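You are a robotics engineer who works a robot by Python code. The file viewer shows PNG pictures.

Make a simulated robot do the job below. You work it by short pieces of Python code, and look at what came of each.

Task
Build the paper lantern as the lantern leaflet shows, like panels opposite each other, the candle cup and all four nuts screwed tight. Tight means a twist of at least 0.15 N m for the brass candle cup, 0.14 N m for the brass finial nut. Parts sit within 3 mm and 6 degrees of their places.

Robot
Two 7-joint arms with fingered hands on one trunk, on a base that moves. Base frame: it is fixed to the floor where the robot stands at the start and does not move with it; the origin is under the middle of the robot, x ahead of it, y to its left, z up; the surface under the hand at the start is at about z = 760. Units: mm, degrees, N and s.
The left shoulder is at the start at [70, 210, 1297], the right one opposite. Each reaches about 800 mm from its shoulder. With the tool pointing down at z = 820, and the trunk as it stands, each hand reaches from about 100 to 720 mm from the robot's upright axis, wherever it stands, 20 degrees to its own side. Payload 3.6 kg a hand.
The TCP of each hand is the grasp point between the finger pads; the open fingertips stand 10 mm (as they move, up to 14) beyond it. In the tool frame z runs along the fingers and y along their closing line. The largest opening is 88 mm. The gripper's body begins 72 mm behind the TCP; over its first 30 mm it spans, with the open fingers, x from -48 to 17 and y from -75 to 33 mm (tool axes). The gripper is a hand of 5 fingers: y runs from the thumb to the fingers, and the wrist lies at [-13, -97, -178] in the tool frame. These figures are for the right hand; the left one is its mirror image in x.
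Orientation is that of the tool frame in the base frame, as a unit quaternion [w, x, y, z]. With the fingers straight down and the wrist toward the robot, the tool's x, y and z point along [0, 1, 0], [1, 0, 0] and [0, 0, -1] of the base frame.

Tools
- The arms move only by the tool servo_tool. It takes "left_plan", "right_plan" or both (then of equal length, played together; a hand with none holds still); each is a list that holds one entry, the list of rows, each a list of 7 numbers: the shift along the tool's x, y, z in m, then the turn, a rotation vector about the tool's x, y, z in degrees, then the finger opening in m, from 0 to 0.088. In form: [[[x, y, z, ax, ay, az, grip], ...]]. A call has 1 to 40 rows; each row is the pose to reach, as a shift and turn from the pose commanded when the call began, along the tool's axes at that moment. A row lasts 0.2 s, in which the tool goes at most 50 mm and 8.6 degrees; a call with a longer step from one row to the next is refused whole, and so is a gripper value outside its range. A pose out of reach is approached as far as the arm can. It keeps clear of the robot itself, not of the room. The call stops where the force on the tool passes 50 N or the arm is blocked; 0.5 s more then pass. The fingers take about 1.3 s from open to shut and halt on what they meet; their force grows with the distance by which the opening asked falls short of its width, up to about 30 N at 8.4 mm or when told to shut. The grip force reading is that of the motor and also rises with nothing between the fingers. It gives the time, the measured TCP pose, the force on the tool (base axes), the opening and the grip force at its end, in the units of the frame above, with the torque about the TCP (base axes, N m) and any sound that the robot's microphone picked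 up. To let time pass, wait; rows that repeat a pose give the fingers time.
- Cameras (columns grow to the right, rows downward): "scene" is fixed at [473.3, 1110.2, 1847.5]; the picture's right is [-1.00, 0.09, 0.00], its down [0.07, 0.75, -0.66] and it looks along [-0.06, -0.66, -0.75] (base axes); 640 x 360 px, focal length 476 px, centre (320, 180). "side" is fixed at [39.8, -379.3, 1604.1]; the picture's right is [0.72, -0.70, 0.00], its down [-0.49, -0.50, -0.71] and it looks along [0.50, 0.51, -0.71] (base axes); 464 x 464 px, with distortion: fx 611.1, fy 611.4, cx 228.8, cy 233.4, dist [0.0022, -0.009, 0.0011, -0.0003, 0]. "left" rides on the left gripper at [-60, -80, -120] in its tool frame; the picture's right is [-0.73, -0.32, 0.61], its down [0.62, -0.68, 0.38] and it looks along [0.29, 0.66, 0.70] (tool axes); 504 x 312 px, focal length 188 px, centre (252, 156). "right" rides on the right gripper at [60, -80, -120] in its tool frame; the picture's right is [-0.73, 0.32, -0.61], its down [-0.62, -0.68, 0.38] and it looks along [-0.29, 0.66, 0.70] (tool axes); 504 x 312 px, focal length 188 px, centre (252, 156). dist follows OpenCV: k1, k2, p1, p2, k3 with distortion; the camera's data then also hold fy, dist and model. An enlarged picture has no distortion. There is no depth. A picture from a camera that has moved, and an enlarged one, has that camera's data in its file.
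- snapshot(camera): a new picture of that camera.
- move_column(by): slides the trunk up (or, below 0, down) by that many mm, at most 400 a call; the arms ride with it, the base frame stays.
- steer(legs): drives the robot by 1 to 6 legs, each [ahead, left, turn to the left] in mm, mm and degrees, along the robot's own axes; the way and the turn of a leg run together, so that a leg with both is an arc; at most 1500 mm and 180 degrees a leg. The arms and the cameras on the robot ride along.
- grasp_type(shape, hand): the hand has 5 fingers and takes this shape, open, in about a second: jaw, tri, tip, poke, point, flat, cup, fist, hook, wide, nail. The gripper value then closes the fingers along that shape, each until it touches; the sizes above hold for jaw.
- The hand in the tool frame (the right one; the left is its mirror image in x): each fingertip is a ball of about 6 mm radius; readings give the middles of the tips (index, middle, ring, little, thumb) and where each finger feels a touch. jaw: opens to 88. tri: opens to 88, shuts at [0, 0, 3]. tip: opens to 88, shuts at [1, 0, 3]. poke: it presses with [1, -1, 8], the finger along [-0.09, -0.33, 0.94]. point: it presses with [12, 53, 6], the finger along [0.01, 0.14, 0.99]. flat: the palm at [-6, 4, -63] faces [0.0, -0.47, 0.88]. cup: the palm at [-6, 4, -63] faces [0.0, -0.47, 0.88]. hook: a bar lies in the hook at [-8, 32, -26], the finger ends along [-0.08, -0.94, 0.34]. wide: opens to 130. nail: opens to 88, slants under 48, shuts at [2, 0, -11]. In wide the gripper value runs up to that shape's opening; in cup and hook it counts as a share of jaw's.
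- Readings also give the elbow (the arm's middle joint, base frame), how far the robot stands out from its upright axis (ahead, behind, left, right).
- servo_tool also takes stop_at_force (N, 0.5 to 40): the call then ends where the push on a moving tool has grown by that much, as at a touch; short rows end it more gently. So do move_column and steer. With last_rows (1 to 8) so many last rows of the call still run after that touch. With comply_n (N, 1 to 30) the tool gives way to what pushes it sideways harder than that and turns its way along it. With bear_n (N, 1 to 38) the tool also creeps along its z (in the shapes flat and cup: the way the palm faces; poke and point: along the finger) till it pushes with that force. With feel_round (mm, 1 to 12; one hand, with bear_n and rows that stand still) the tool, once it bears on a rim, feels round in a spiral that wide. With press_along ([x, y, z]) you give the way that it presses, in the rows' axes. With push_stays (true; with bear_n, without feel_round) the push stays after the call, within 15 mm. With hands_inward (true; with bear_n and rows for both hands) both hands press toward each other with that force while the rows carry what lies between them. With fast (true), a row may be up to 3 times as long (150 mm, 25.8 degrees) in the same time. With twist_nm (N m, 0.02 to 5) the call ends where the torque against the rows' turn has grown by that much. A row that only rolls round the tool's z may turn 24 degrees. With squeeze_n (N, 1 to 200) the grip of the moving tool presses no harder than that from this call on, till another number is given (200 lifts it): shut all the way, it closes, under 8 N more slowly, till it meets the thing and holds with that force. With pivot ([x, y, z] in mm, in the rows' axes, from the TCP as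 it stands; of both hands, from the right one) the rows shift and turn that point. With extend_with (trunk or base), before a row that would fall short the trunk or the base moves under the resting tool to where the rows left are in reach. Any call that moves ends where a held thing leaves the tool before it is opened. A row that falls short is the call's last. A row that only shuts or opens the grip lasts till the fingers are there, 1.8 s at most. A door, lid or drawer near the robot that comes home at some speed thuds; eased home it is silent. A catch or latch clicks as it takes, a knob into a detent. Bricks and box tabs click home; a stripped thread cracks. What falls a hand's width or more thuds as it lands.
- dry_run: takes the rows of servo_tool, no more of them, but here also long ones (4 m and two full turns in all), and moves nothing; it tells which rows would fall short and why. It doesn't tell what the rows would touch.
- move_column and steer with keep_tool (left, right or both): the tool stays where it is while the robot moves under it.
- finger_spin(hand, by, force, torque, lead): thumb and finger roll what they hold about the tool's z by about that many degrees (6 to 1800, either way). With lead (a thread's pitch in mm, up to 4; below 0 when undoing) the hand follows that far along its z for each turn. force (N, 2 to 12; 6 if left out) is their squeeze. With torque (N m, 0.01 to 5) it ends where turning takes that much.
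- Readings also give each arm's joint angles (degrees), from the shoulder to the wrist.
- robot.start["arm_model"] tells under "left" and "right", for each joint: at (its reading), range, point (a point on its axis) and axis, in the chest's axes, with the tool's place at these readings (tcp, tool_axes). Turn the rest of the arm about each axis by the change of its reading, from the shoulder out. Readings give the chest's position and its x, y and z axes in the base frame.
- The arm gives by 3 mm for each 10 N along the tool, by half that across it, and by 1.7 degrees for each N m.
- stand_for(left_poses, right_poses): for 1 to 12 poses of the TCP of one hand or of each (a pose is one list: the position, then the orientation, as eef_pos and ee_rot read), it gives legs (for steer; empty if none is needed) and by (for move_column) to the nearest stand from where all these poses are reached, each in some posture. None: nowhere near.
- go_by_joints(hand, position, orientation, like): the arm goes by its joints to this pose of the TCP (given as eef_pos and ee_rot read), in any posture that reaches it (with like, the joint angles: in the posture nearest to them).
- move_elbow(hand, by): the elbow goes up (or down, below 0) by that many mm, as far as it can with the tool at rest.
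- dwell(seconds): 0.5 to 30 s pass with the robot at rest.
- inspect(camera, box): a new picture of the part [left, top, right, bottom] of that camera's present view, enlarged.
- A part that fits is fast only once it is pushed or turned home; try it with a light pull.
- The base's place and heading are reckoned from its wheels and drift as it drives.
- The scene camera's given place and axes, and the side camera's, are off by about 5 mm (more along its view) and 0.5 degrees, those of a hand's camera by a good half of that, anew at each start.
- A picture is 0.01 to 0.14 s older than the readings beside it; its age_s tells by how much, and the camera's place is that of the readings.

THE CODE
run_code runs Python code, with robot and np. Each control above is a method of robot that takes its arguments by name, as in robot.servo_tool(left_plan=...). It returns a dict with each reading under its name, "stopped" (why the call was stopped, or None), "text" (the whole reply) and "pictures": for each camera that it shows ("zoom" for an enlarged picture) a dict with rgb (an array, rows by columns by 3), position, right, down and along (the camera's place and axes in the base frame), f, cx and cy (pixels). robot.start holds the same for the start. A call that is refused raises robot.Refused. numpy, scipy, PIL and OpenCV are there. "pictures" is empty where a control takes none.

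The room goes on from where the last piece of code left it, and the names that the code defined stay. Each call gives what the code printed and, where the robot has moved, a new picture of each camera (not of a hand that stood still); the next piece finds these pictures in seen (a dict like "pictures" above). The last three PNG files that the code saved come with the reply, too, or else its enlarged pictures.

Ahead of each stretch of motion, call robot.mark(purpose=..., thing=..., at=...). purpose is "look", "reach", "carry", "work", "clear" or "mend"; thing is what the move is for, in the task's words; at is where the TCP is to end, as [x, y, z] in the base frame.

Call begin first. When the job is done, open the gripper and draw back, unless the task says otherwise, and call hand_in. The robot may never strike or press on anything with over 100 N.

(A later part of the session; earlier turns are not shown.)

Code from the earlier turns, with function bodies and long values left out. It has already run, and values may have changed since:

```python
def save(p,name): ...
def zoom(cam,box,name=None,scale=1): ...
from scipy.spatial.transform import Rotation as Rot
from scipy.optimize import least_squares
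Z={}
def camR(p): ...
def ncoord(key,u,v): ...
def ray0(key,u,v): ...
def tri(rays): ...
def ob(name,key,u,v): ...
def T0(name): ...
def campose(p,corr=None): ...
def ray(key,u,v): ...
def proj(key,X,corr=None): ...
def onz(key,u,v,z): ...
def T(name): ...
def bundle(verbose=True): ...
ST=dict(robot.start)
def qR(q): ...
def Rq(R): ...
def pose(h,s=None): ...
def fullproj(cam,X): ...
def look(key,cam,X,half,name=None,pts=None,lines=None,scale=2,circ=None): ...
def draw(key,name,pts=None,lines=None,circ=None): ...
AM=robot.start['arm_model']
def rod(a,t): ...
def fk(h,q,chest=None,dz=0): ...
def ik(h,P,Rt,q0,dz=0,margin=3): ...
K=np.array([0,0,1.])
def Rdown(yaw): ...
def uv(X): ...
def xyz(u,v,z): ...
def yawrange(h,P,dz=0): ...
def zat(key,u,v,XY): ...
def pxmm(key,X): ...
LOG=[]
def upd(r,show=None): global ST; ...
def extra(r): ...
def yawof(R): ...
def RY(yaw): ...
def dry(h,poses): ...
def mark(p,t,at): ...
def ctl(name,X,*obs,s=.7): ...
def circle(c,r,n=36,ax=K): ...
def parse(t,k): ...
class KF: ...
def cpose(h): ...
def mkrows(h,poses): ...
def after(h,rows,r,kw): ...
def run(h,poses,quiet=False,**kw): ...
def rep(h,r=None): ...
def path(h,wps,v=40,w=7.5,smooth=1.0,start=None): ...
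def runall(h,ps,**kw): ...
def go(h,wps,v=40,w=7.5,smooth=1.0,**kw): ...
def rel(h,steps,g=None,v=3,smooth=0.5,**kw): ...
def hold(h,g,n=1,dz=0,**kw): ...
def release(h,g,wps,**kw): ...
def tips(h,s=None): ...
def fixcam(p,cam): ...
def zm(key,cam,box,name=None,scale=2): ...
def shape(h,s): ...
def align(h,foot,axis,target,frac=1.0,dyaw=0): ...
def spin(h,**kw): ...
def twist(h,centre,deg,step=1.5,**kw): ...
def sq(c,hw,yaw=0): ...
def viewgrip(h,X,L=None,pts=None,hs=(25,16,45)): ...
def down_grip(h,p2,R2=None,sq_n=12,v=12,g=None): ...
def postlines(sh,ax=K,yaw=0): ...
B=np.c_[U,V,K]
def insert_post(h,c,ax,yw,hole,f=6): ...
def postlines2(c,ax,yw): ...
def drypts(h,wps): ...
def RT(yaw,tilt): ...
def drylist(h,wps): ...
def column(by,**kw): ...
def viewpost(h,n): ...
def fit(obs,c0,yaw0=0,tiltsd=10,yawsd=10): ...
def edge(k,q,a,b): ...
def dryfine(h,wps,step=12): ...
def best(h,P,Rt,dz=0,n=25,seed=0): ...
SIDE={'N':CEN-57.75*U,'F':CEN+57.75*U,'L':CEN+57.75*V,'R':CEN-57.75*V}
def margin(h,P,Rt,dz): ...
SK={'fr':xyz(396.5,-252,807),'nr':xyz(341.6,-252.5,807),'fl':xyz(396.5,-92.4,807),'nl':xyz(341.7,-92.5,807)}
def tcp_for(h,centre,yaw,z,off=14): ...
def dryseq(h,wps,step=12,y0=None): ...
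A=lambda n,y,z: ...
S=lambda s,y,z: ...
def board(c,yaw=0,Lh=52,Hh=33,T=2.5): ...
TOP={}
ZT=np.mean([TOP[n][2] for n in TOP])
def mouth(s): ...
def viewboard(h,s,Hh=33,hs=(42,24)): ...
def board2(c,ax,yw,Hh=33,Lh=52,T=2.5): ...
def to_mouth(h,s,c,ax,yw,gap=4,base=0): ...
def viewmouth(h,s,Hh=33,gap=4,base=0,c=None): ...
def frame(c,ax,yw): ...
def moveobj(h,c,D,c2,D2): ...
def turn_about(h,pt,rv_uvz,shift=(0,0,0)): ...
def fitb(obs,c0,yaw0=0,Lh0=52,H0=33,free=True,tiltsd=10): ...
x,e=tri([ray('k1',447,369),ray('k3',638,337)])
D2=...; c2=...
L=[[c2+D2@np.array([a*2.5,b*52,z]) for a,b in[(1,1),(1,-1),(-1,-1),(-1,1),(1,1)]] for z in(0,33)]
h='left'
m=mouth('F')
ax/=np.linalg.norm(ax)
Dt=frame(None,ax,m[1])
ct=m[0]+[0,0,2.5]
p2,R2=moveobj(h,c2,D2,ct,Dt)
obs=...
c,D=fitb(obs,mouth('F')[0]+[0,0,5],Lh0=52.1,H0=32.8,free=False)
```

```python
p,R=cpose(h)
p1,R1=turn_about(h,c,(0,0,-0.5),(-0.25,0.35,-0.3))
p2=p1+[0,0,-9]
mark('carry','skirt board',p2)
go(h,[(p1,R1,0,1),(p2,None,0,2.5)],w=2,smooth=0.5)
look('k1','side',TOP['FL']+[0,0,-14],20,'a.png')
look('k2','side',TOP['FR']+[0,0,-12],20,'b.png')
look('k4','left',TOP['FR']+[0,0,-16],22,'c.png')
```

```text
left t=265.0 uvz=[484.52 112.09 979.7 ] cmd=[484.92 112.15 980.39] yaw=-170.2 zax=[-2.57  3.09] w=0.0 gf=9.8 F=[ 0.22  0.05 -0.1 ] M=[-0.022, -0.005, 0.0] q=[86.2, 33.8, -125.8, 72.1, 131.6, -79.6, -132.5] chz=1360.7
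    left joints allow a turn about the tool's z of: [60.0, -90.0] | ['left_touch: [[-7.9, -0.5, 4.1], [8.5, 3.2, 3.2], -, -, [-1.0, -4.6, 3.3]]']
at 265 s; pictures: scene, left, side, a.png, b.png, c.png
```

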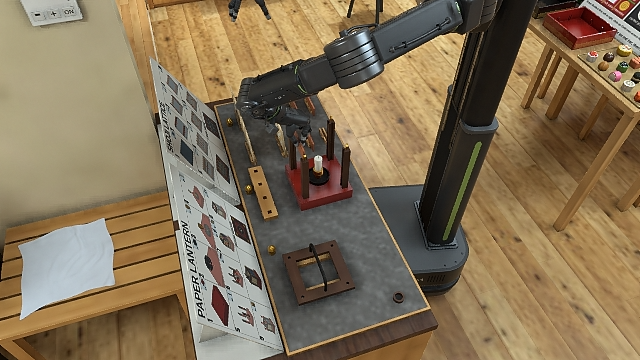

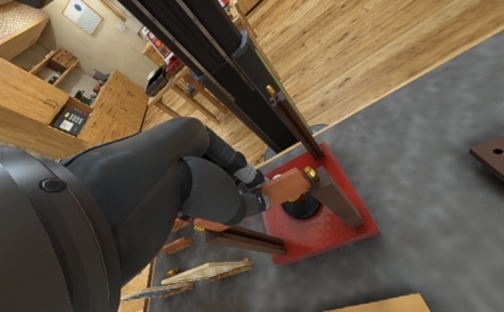

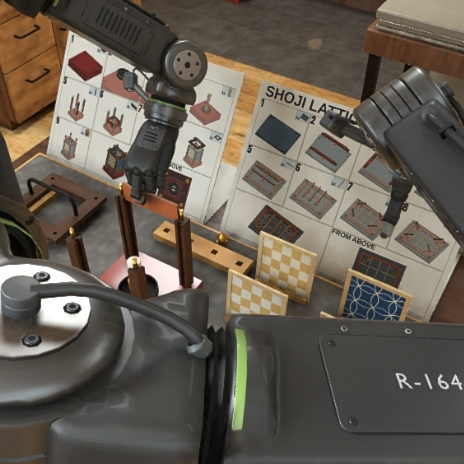

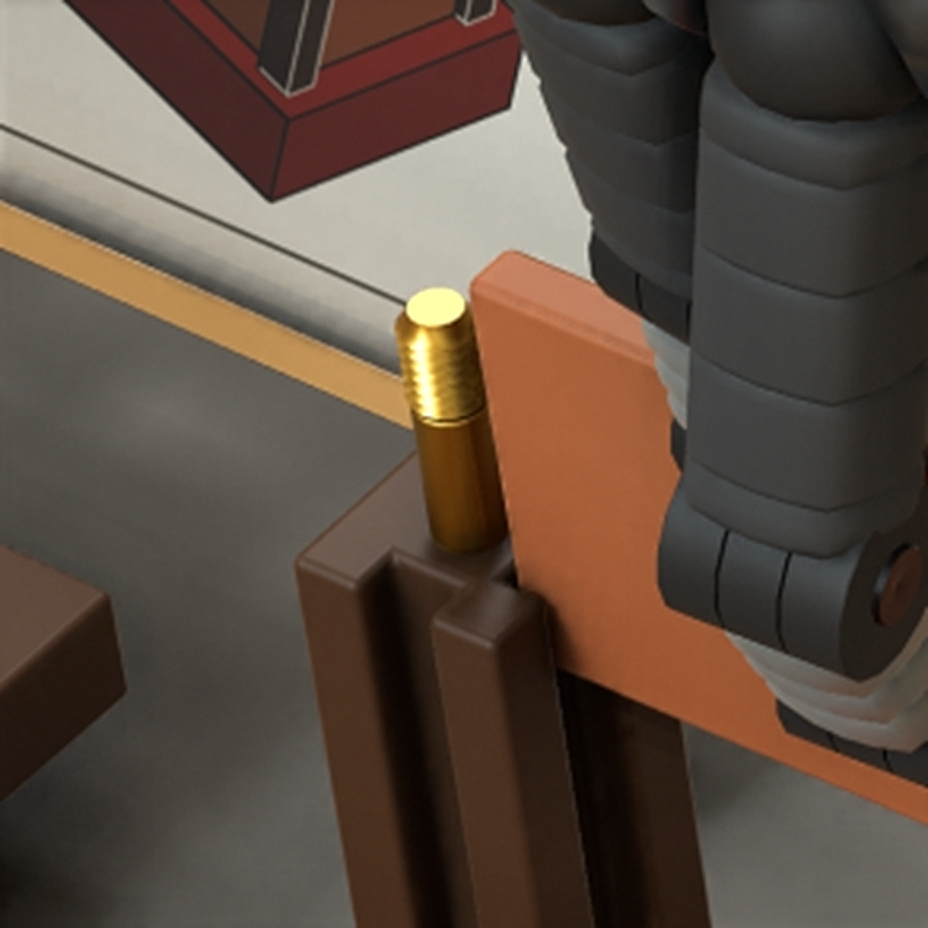

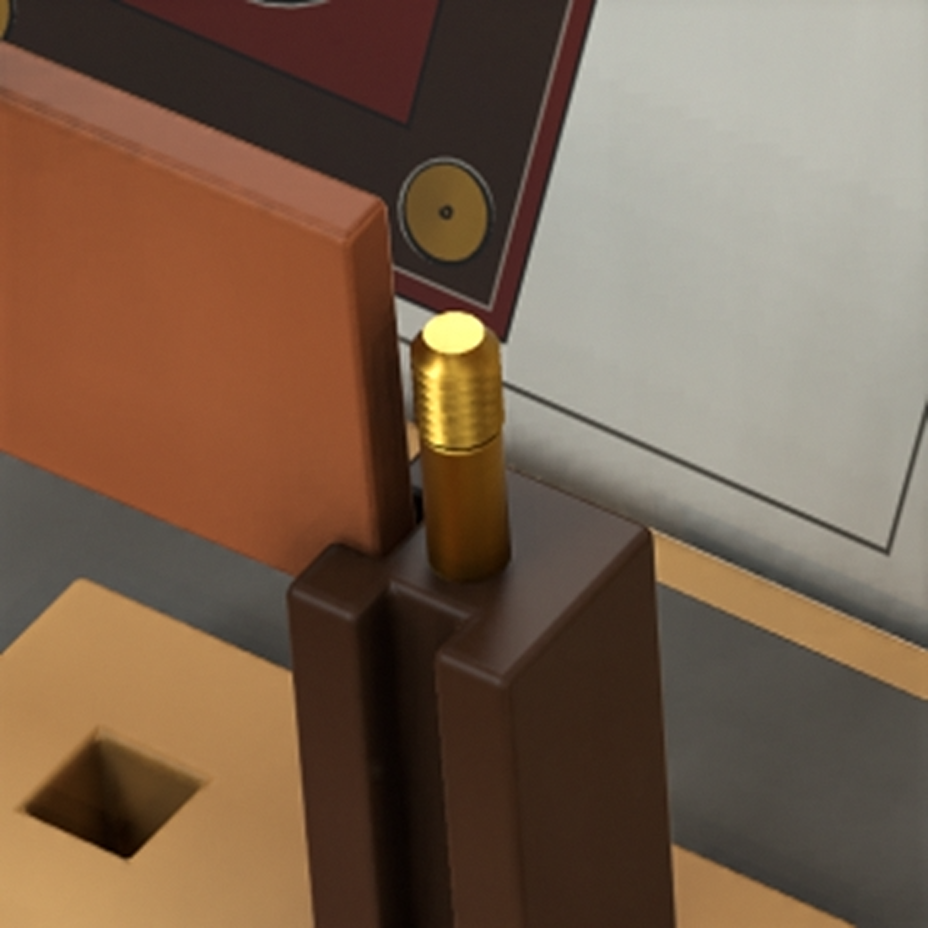

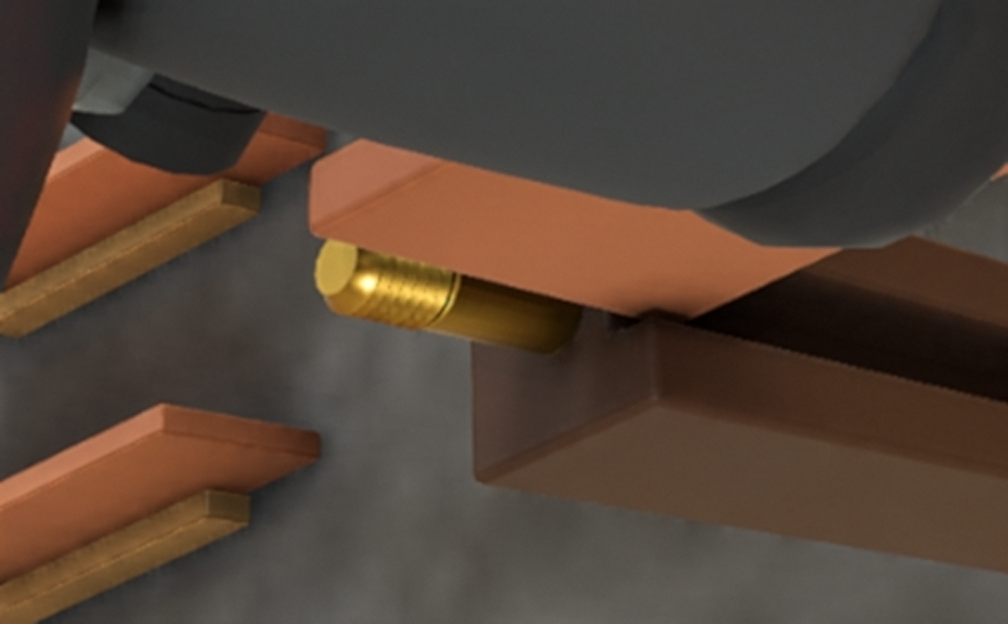

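```python
p,R=cpose(h); p2=np.r_[(p+xyz(-0.2,0,0))[:2],837.8]
mark('carry','skirt board',p2)
ps=path(h,[(p2+[0,0,8],None,0,5),(p2,None,0,2.5)],smooth=0.6)
dry(h,ps)
r=run(h,ps,stop_at_force=5)
X=SIDE['F']+[0,0,20]
look('f1','side',X,60,'a.png');look('f2','scene',X,30,'b.png');look('f3',h,X,80,'c.png')
```

```text
dry 32 : every row is in reach | left fingertips at the last pose, as now bent (base frame): [[437.0, 230.0, 835.0], [441.0, 215.0, 835.0], [459.0, 206.0, 892.0], [464.0, 197.0, 895.0], [451.0, 229.0, 835.0]]
left t=272.0 uvz=[486.72 111.03 838.9 ] cmd=[485.15 111.89 838.  ] yaw=-170.2 zax=[-2.54  3.06] w=0.0 gf=9.8 F=[-0.71  0.9   0.1 ] M=[0.017, 0.027, 0.01] q=[62.3, 17.5, -121.3, 33.3, 130.9, -80.7, -149.6] chz=1359.4
    left joints allow a turn about the tool's z of: [30.0, -120.0] | ['left_touch: [[-6.6, 0.7, 3.5], [8.1, 3.8, 3.2], -, -, [0.5, -3.9, 3.3]]']
at 272 s; pictures: scene, left, side, a.png, b.png, c.png
```

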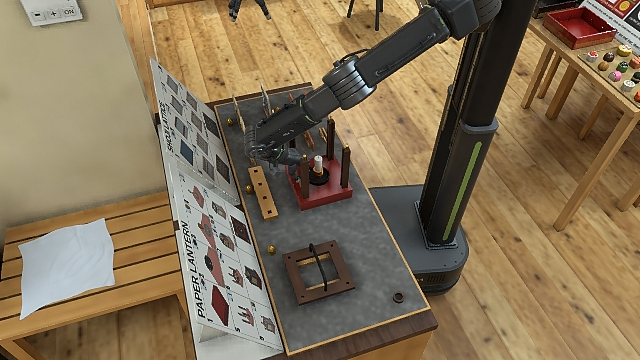

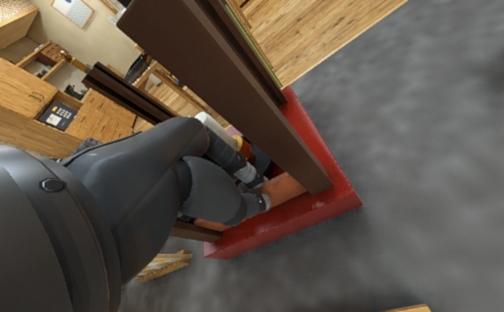

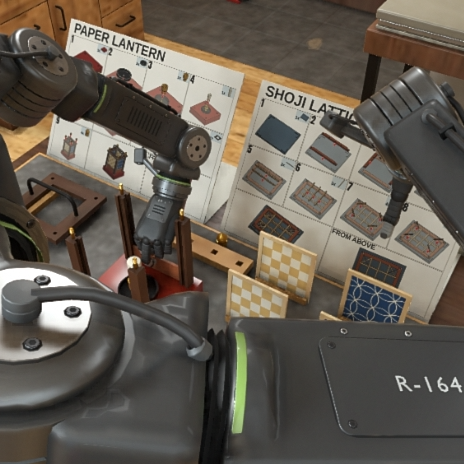

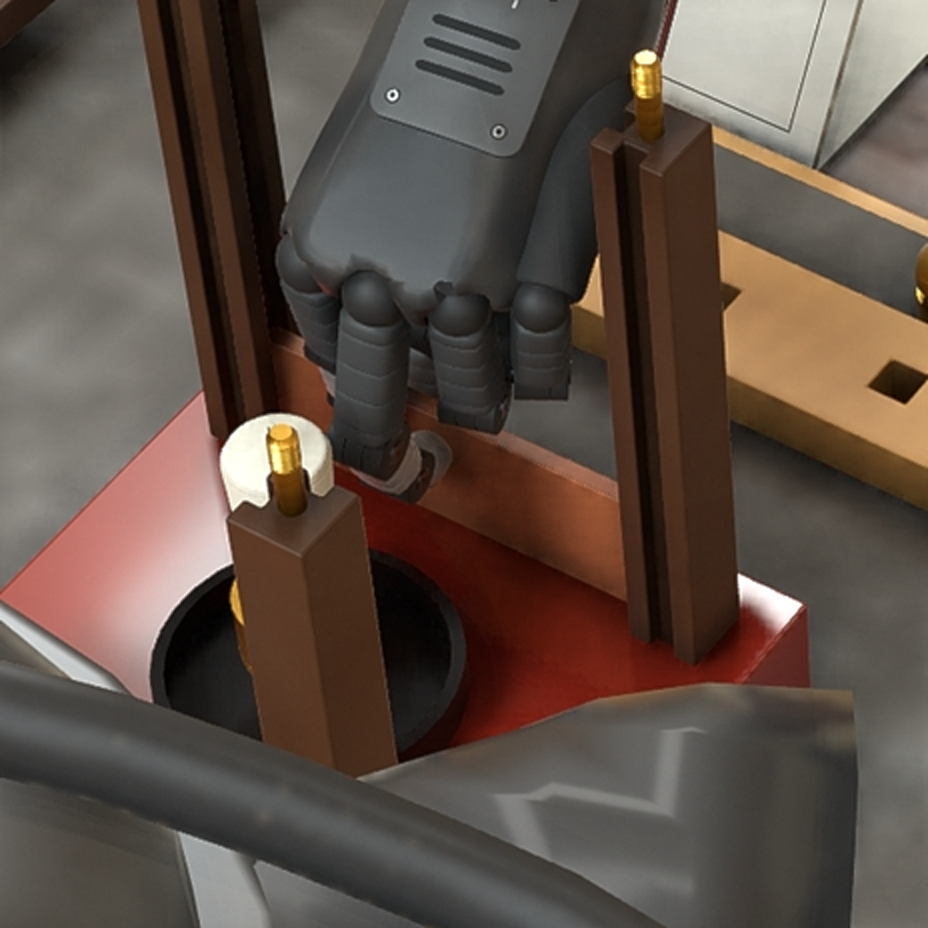

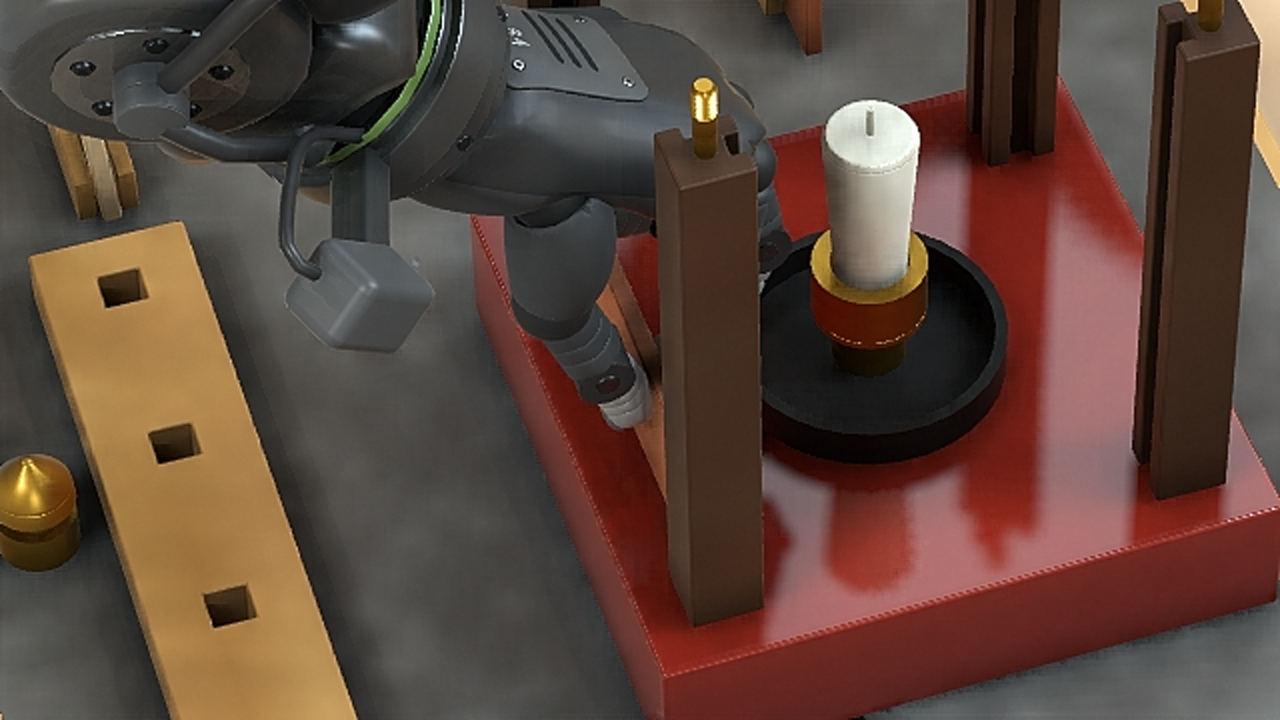

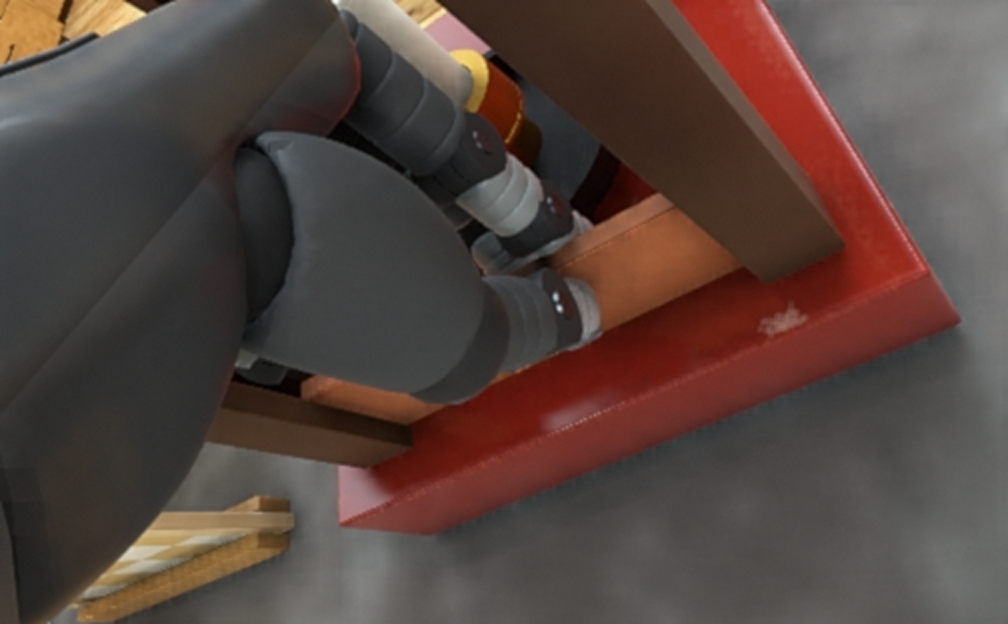

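```python
h='left'
p,R=cpose(h)
top=np.r_[p[:2],1003]
ps1=release(h,16,[(top,None,16,30)],smooth=0.6)
Pg=tcp_for(h,SK['fl'],-176,800); Rg=RY(-176); print(uv(Pg))
wps=[(top+xyz(-10,-20,9),None,20),(np.r_[(Pg+xyz(8,15,0))[:2],1008],Rg,28),(np.r_[Pg[:2],930],None,28),(np.r_[Pg[:2],825],None,28,30),(Pg,None,28,10)]
ps2=path(h,wps,start=ps1[-1],smooth=1.0)
dry(h,ps1+ps2)
look('f1','side',SK['fl'],45,'a.png',lines=board(SK['fl']));look('f2','scene',SK['fl'],22,'b.png',lines=board(SK['fl']))
```

```text
[395.52 -78.43 800.  ]
dry 23 : every row is in reach | left fingertips at the last pose, as now bent (base frame): [[397.0, 25.0, 796.0], [399.0, 9.0, 797.0], [413.0, 0.0, 855.0], [417.0, -9.0, 859.0], [411.0, 22.0, 797.0]]
at 272 s; pictures: scene, side, a.png, b.png
```

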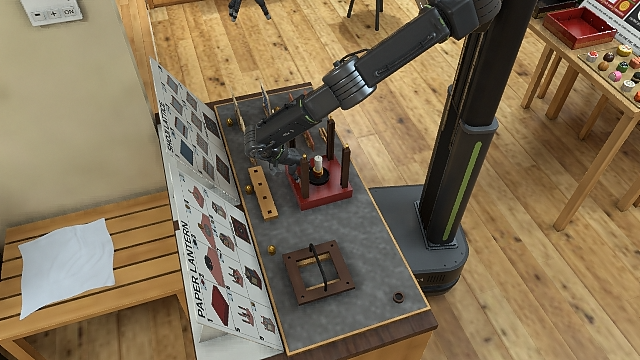

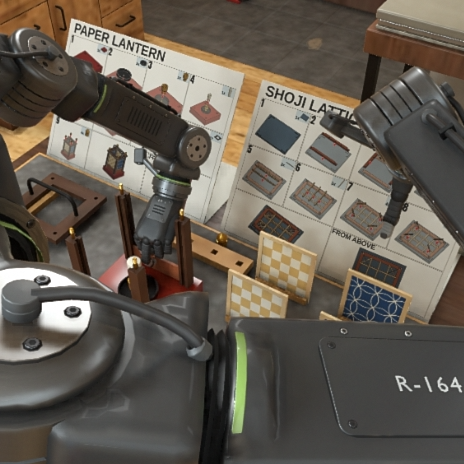

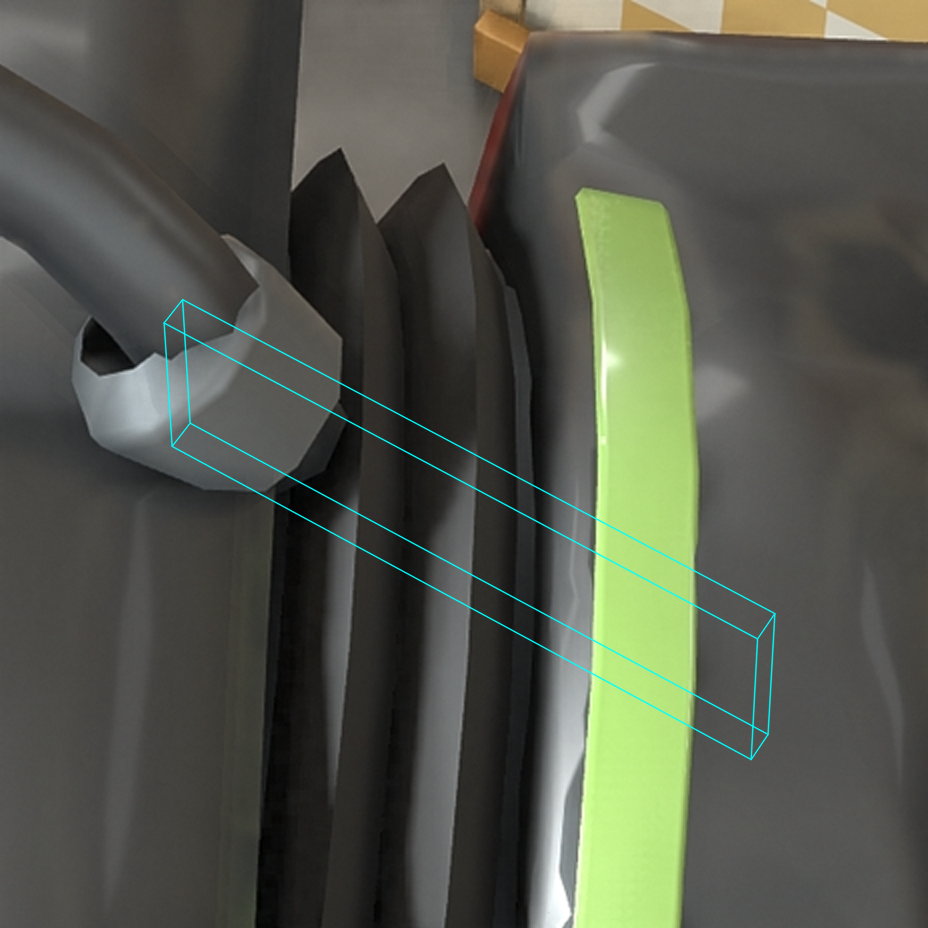

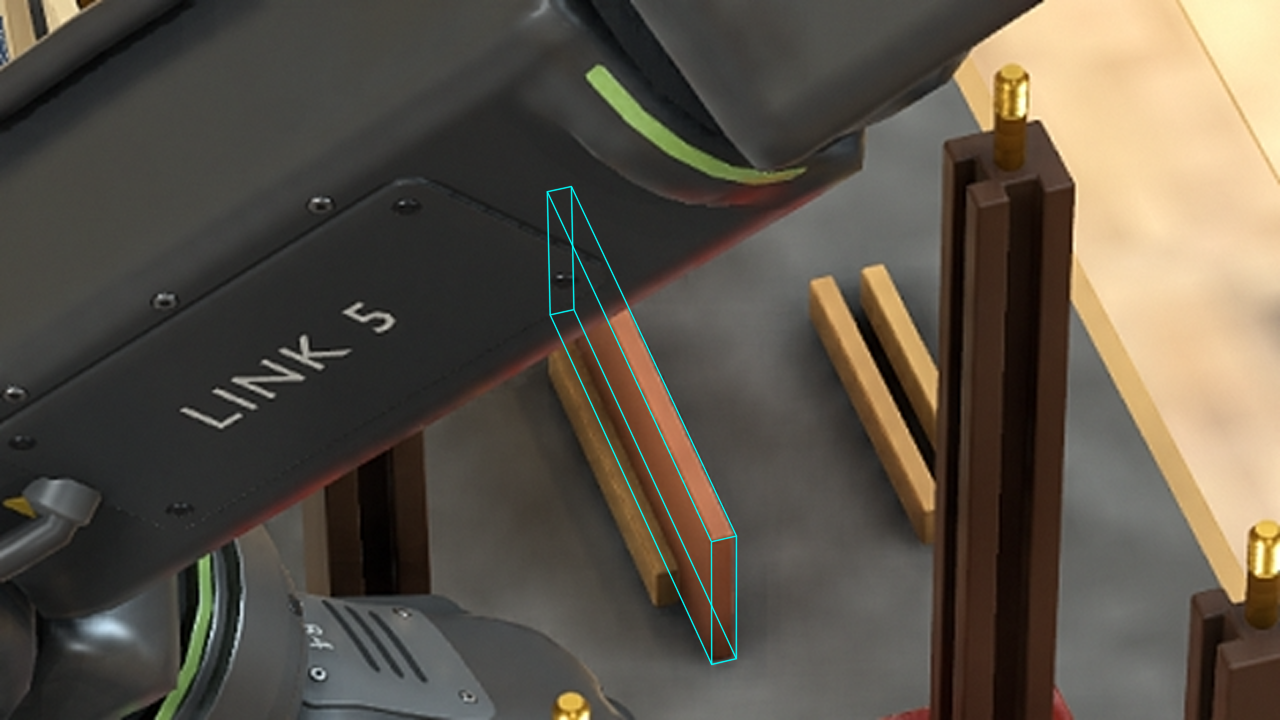

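```python
print(uv(np.array(ST['left_elbow'],float)))
mark('clear','skirt board',top); run(h,ps1)
wps=[(top+xyz(-10,-20,9),None,20),(np.r_[(Pg+xyz(8,15,0))[:2],1008],Rg,28),(np.r_[Pg[:2],930],None,28),(np.r_[Pg[:2],875],None,28,30)]
mark('reach','skirt board',Pg); go(h,wps)
print(uv(np.array(ST['left_elbow'],float)))
X=xyz(470,10,950)
look('f1','side',X,70,'a.png');look('f2','scene',X,40,'b.png');look('f3',h,SK['fl'],90,'c.png',lines=board(SK['fl']))
```

```text
[ 386.83  190.66 1206.1 ]
left t=275.0 uvz=[ 485.36  112.6  1003.4 ] cmd=[ 485.21  112.07 1003.09] yaw=-170.2 zax=[-2.55  3.06] w=15.8 gf=0.0 F=[-0.05  0.22  0.5 ] M=[-0.034, -0.012, 0.01] q=[89.7, 35.5, -125.8, 75.7, 131.9, -80.8, -130.7] chz=1359.3
    left joints allow a turn about the tool's z of: [30.0, -90.0] | []
   (pose differs from commanded) [ 0.7 -1.8  3.2] [0.34 0.13 0.08]
left t=278.3 uvz=[396.23 -80.23 878.2 ] cmd=[396.21 -80.17 878.09] yaw=-175.9 zax=[-0.1   0.25] w=26.4 gf=0.2 F=[ 0.05 -0.22  0.1 ] M=[0.027, 0.024, 0.03] q=[67.9, 5.4, -119.5, 56.2, 125.8, -68.2, -124.4] chz=1367.3
    left joints allow a turn about the tool's z of: [80.0, -80.0] | []
[ 391.89  121.62 1235.7 ]
at 278 s; pictures: scene, left, side, a.png, b.png, c.png
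```

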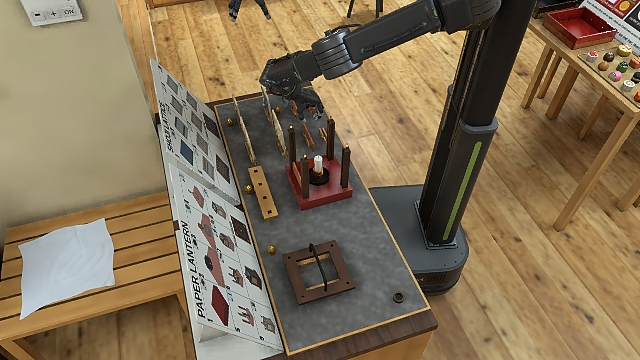

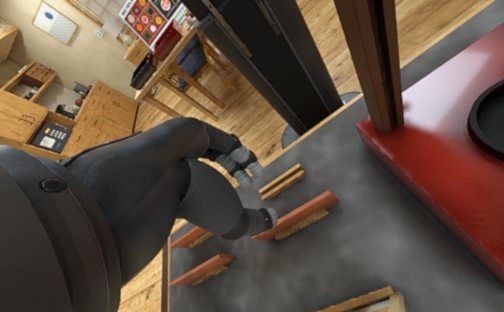

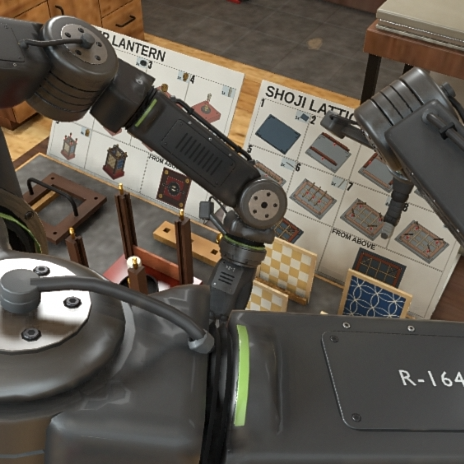

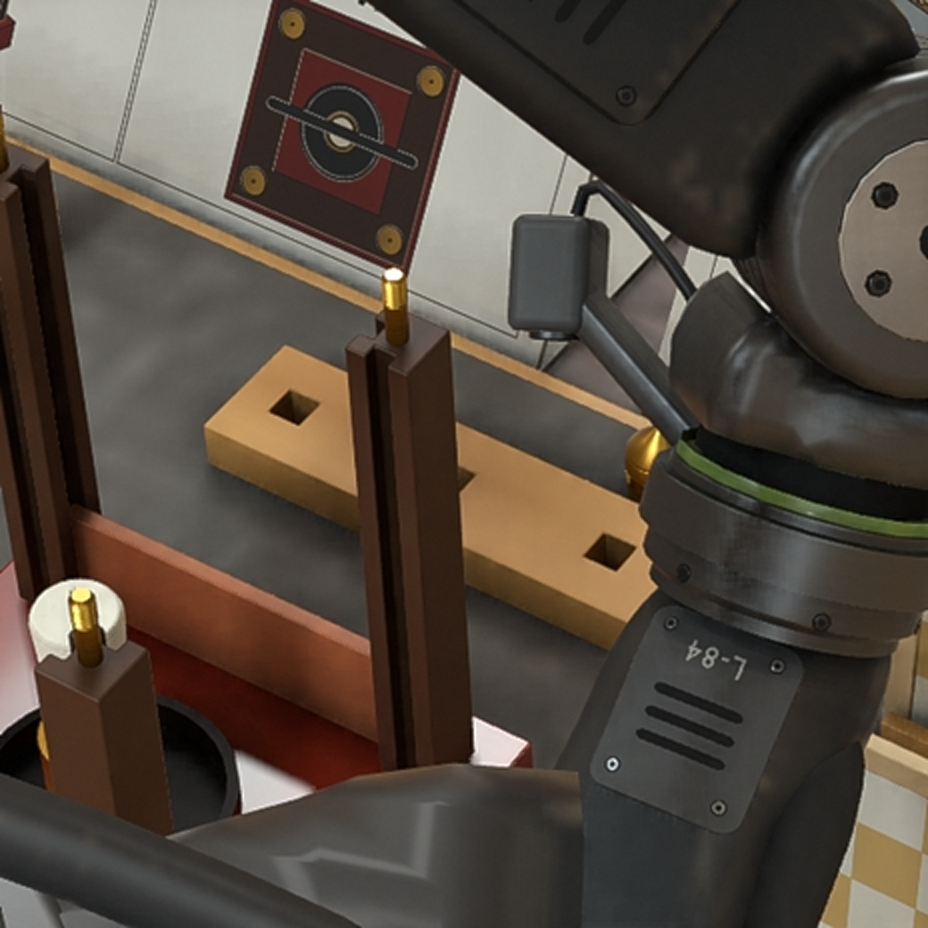

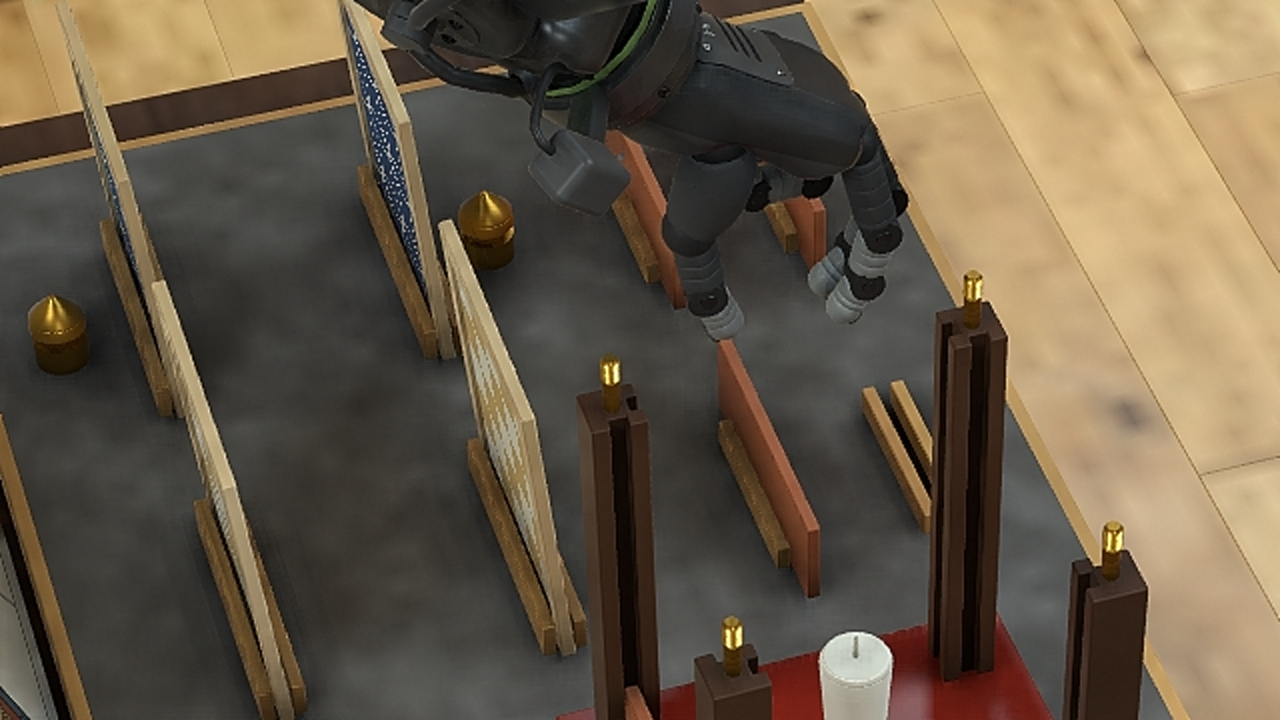

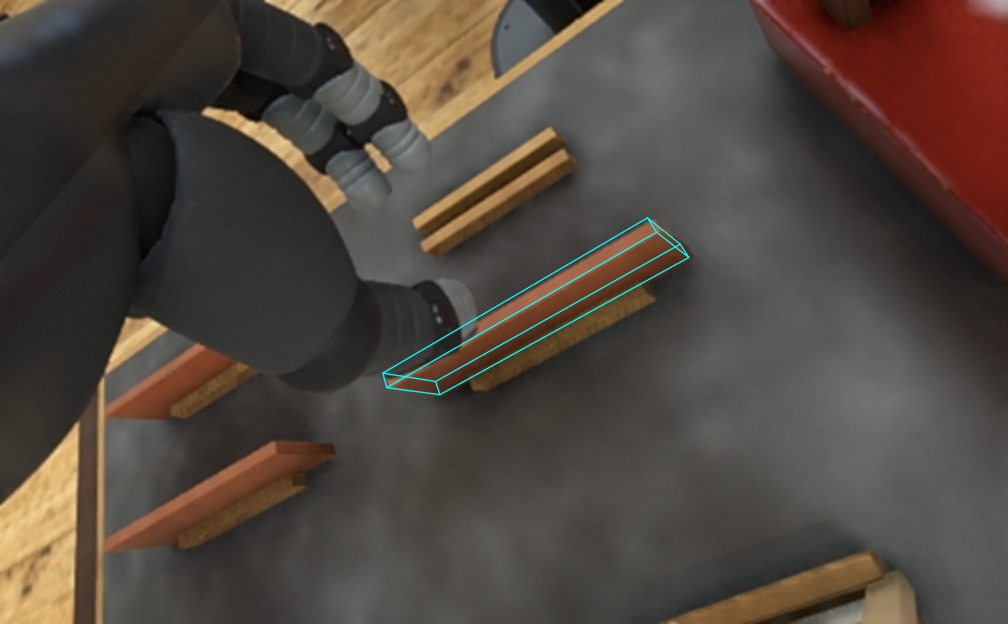

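```python
x,e=tri([ray('f1',557,275),ray('f2',580,172)]);print('cam',uv(x),e)
r=robot.snapshot(camera='left'); print({k:v for k,v in r.items() if k not in('pictures',)})
ps=path(h,[(np.r_[Pg[:2],825],Rg,28,25),(Pg,None,28,10)],smooth=0.7); dry(h,ps)
print(LOG[-1])
```

```text
cam [ 480.32  -10.73 1010.58] [0.35, 0.35]
{'stopped': None, 'text': 'taken', 'taken': ''}
dry 7 : left hand would fall short: row 7 (row 7: the arm is stretched; short by 4.0 mm and 0.0 degrees; the last pose is in reach with the trunk moved by -100.0 mm; with extend_with the robot looks for a place from which the rows are in reach) | left fingertips at the last pose, as now bent (base frame): [[381.0, 22.0, 794.0], [386.0, 6.0, 794.0], [414.0, 2.0, 843.0], [418.0, -6.0, 849.0], [421.0, 26.0, 794.0]]
time_s: 278.3
left_eef_pos: [403.9, 17.3, 878.2]
left_ee_rot: [-0.001, 0.809, -0.588, -0.003]
left_wrist_force: [0.1, -0.2, 0.1]
left_moment: [0.02, 0.03, 0.03]
left_width: 26.4
left_gripper_force: 0.2
left_shape: tri
left_fingertips: [[-8.2, 19.6, 2.8], [7.1, 19.8, 3.2], [20.8, -6.3, -46.3], [30.4, -7.5, -51.9], [-0.2, -19.8, 3.4]]
left_joint angles: [67.9, 5.4, -119.5, 56.2, 125.8, -68.2, -124.4]
left_elbow: [351.2, 212.2, 1235.7]
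right_eef_pos: [558.8, -153.3, 1121.2]
right_ee_rot: [0.0, 0.708, 0.706, 0.0]
right_wrist_force: [0.1, -0.4, -0.6]
right_moment: [0.01, 0.0, 0.02]
right_width: 87.6
right_gripper_force: 0.0
right_shape: jaw
right_fingertips: [[5.4, 49.3, 2.2], [-9.4, 50.8, 3.2], [-22.5, 50.3, -0.3], [-35.7, 48.1, -16.1], [0.0, -49.9, 1.0]]
right_joint angles: [74.5, 45.7, -82.3, 108.5, 44.9, -73.8, 67.1]
right_elbow: [300.3, -411.2, 1307.7]
left joints allow a turn about the tool's z of: [80.0, -80.0]
trunk travel left (down, up): [-896.0, 44.0]
robot x, y, heading: [-3.4, 1.5, -0.3]
stands out: [624.0, 267.0, 292.0, 477.0]
chest position: [5.1, -1.4, 1367.3]
chest axes: [[1.0, 0.0, -0.0032], [0.0, 1.0, 0.0008], [0.0032, -0.0008, 1.0]]
at 278 s; pictures: scene, side
```

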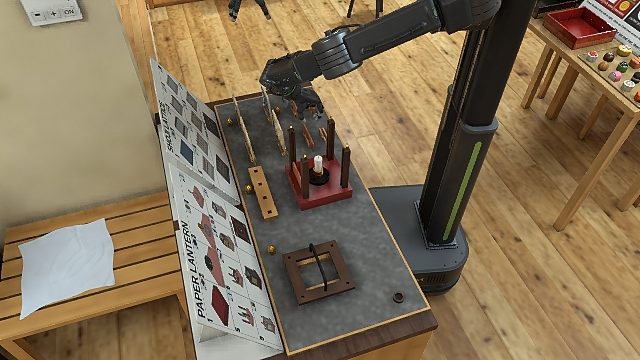

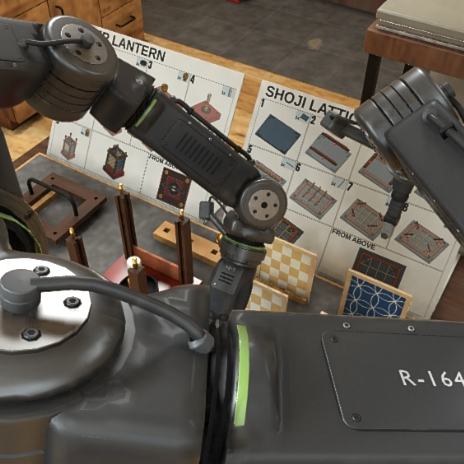

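```python
print(AM['left']['range'],AM['right']['range'])
PAN={'Y1':xyz(491.7,-92.5,888),'Y2':xyz(590.9,-92.5,888),'B1':xyz(491,-252,888),'B2':xyz(591,-252,888)}
cases=[('left','pick fl',Pg,-176),('left','L top',tcp_for('left',mouth('L')[0],-81,1010),-81),('left','L low',tcp_for('left',mouth('L')[0],-81,838),-81),
('right','pick fr',tcp_for('right',SK['fr'],0,800),0),('right','R top',tcp_for('right',mouth('R')[0],81,1010),81),('right','R low',tcp_for('right',mouth('R')[0],81,838),81),
('right','pick nr',tcp_for('right',SK['nr'],0,800),0),('right','N top',tcp_for('right',mouth('N')[0],-9,1010),-9),('right','N low',tcp_for('right',mouth('N')[0],-9,838),-9)]
for hh,n,P,y in cases: print(hh,n,[margin(hh,P,RY(y),dz) for dz in(-100,-70,-40,0,30)])
```

```text
[[-66.0, 170.0], [-23.0, 147.0], [-147.0, 147.0], [2.0, 144.0], [-164.0, 164.0], [-81.0, 81.0], [-172.0, 172.0]] [[-66.0, 170.0], [-23.0, 147.0], [-147.0, 147.0], [2.0, 144.0], [-164.0, 164.0], [-81.0, 81.0], [-172.0, 172.0]]
left pick fl [15, 15, 15, 0, 0]
left L top [6, 15, 15, 15, 15]
left L low [15, 15, 15, 15, 15]
right pick fr [15, 15, 15, 15, 15]
right R top [15, 15, 15, 15, 15]
right R low [15, 15, 15, 15, 15]
right pick nr [15, 15, 15, 15, 15]
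right N top [0, 0, 0, 0, 0]
right N low [1, 1, 6, 6, 1]
at 278 s; pictures: none, as the robot has not moved
```

```python
for hh,y in(('right',-9),('left',9)):
  for z in(995,1070):
    for t in(-20,-7,0,7,20):
        print(hh,z,t,[margin(hh,tcp_for(hh,mouth('N')[0],y,z),RT(y,t),dz) for dz in(-70,-40,0,40)])
print(best('right',tcp_for('right',mouth('N')[0],-9,995),RY(-9),40), best('right',tcp_for('right',mouth('N')[0],-9,900),RY(-9),0))
```

```text
right 995 -20 [0, 0, 0, 0]
right 995 -7 [0, 0, 0, 0]
right 995 0 [0, 0, 0, 0]
right 995 7 [1, 1, 1, 1]
right 995 20 [6, 6, 6, 6]
right 1070 -20 [0, 0, 0, 0]
right 1070 -7 [0, 0, 0, 0]
right 1070 0 [0, 0, 0, 0]
right 1070 7 [1, 1, 1, 1]
right 1070 20 [6, 6, 6, 6]
left 995 -20 [0, 0, 1, 6]
left 995 -7 [0, 0, 1, 6]
left 995 0 [0, 0, 1, 6]
left 995 7 [0, 0, 1, 6]
left 995 20 [1, 0, 1, 1]
left 1070 -20 [0, 0, 0, 0]
left 1070 -7 [0, 0, 0, 0]
left 1070 0 [0, 0, 0, 0]
left 1070 7 [0, 0, 0, 0]
left 1070 20 [0, 1, 1, 0]
[] [4, array([  5., -19., -62.,  74., -36., -75.,  62.])]
at 278 s; pictures: none, as the robot has not moved
```

```python
DZ=(-70,-40,0,40)
for n in('nr','fr'):
    for y in(5,-176):
        print('left pick',n,y,[margin('left',tcp_for('left',SK[n],y,800),RY(y),dz) for dz in DZ])
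for hh in('left','right'):
  for s in 'FNLR':
    for y in((0,180) if s in 'FN' else (90,-90)):
        print(hh,'panel top',s,y,[margin(hh,np.r_[mouth(s)[0][:2],1070],RY(y),dz) for dz in DZ])
  for n in PAN:
    for y in(0,180):
        print(hh,'panel pick',n,y,[margin(hh,PAN[n]-[0,0,7],RY(y),dz) for dz in DZ])
```

```text
left pick nr 5 [0, 0, 0, 0]
left pick nr -176 [0, 0, 0, 0]
left pick fr 5 [1, 0, 0, 0]
left pick fr -176 [0, 0, 0, 0]
left panel top F 0 [6, 6, 6, 6]
left panel top F 180 [0, 1, 1, 1]
left panel top N 0 [0, 0, 0, 0]
left panel top N 180 [6, 6, 6, 6]
left panel top L 90 [0, 0, 0, 0]
left panel top L -90 [15, 15, 15, 15]
left panel top R 90 [0, 0, 0, 0]
left panel top R -90 [15, 15, 15, 15]
left panel pick Y1 0 [15, 6, 15, 15]
left panel pick Y1 180 [0, 0, 0, 0]
left panel pick Y2 0 [15, 15, 15, 15]
left panel pick Y2 180 [0, 0, 0, 0]
left panel pick B1 0 [6, 6, 1, 0]
left panel pick B1 180 [0, 0, 0, 0]
left panel pick B2 0 [0, 0, 0, 0]
left panel pick B2 180 [0, 0, 0, 0]
right panel top F 0 [6, 6, 6, 6]
right panel top F 180 [0, 0, 0, 0]
right panel top N 0 [1, 1, 1, 1]
right panel top N 180 [0, 0, 0, 0]
right panel top L 90 [6, 6, 6, 6]
right panel top L -90 [0, 0, 0, 0]
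right panel top R 90 [15, 15, 15, 15]
right panel top R -90 [0, 0, 0, 0]
right panel pick Y1 0 [15, 15, 15, 15]
right panel pick Y1 180 [0, 0, 0, 0]
right panel pick Y2 0 [15, 15, 15, 6]
right panel pick Y2 180 [0, 0, 0, 0]
right panel pick B1 0 [15, 15, 15, 15]
right panel pick B1 180 [0, 0, 0, 0]
right panel pick B2 0 [15, 15, 15, 15]
right panel pick B2 180 [0, 0, 0, 0]
at 278 s; pictures: none, as the robot has not moved
```

```python
mark('reach','skirt board',Pg)
column(-45); rep(h)
ps=path(h,[(Pg,Rg,26,12)],smooth=0.7); r=dry(h,ps)
if 'every row' in r['text']:
    down_grip(h,Pg,Rg,sq_n=10,v=12,g=24)
look('f2','scene',SK['fl'],22,'b.png',lines=board(SK['fl']));look('f3',h,SK['fl'],90,'c.png',lines=board(SK['fl']))
```

```text
column -42.700000000000045 
left t=279.5 uvz=[395.3  -79.39 833.3 ] cmd=[395.44 -79.51 833.62] yaw=-176.0 zax=[-0.12  0.29] w=26.4 gf=0.2 F=[ 0.19  0.36 -0.2 ] M=[-0.015, 0.024, -0.01] q=[67.5, 5.0, -119.7, 55.3, 126.0, -68.3, -124.9] chz=1324.6
dry 5 : every row is in reach | left fingertips at the last pose, as now bent (base frame): [[382.0, 21.0, 796.0], [387.0, 6.0, 796.0], [416.0, 1.0, 845.0], [419.0, -7.0, 851.0], [423.0, 25.0, 796.0]]
left t=282.6 uvz=[394.89 -79.39 798.4 ] cmd=[395.24 -78.9  799.26] yaw=-176.0 zax=[ 0.04 -0.07] w=0.0 gf=10.4 F=[-1.09 -0.66  0.2 ] M=[0.0, 0.0, 0.0] q=[61.8, 1.7, -118.6, 45.1, 124.9, -69.1, -130.2] chz=1324.6
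    left joints allow a turn about the tool's z of: [60.0, -100.0] | ['left_touch: [[-6.9, 2.6, 2.6], [6.8, 2.0, 3.9], -, -, [-0.2, -3.0, 3.5]]']
    tips [-6.1, 5.1, 2.2] [6.7, 6.0, 4.2] [0.3, -6.2, 3.5]
at 283 s; pictures: scene, right, left, side, b.png, c.png
```

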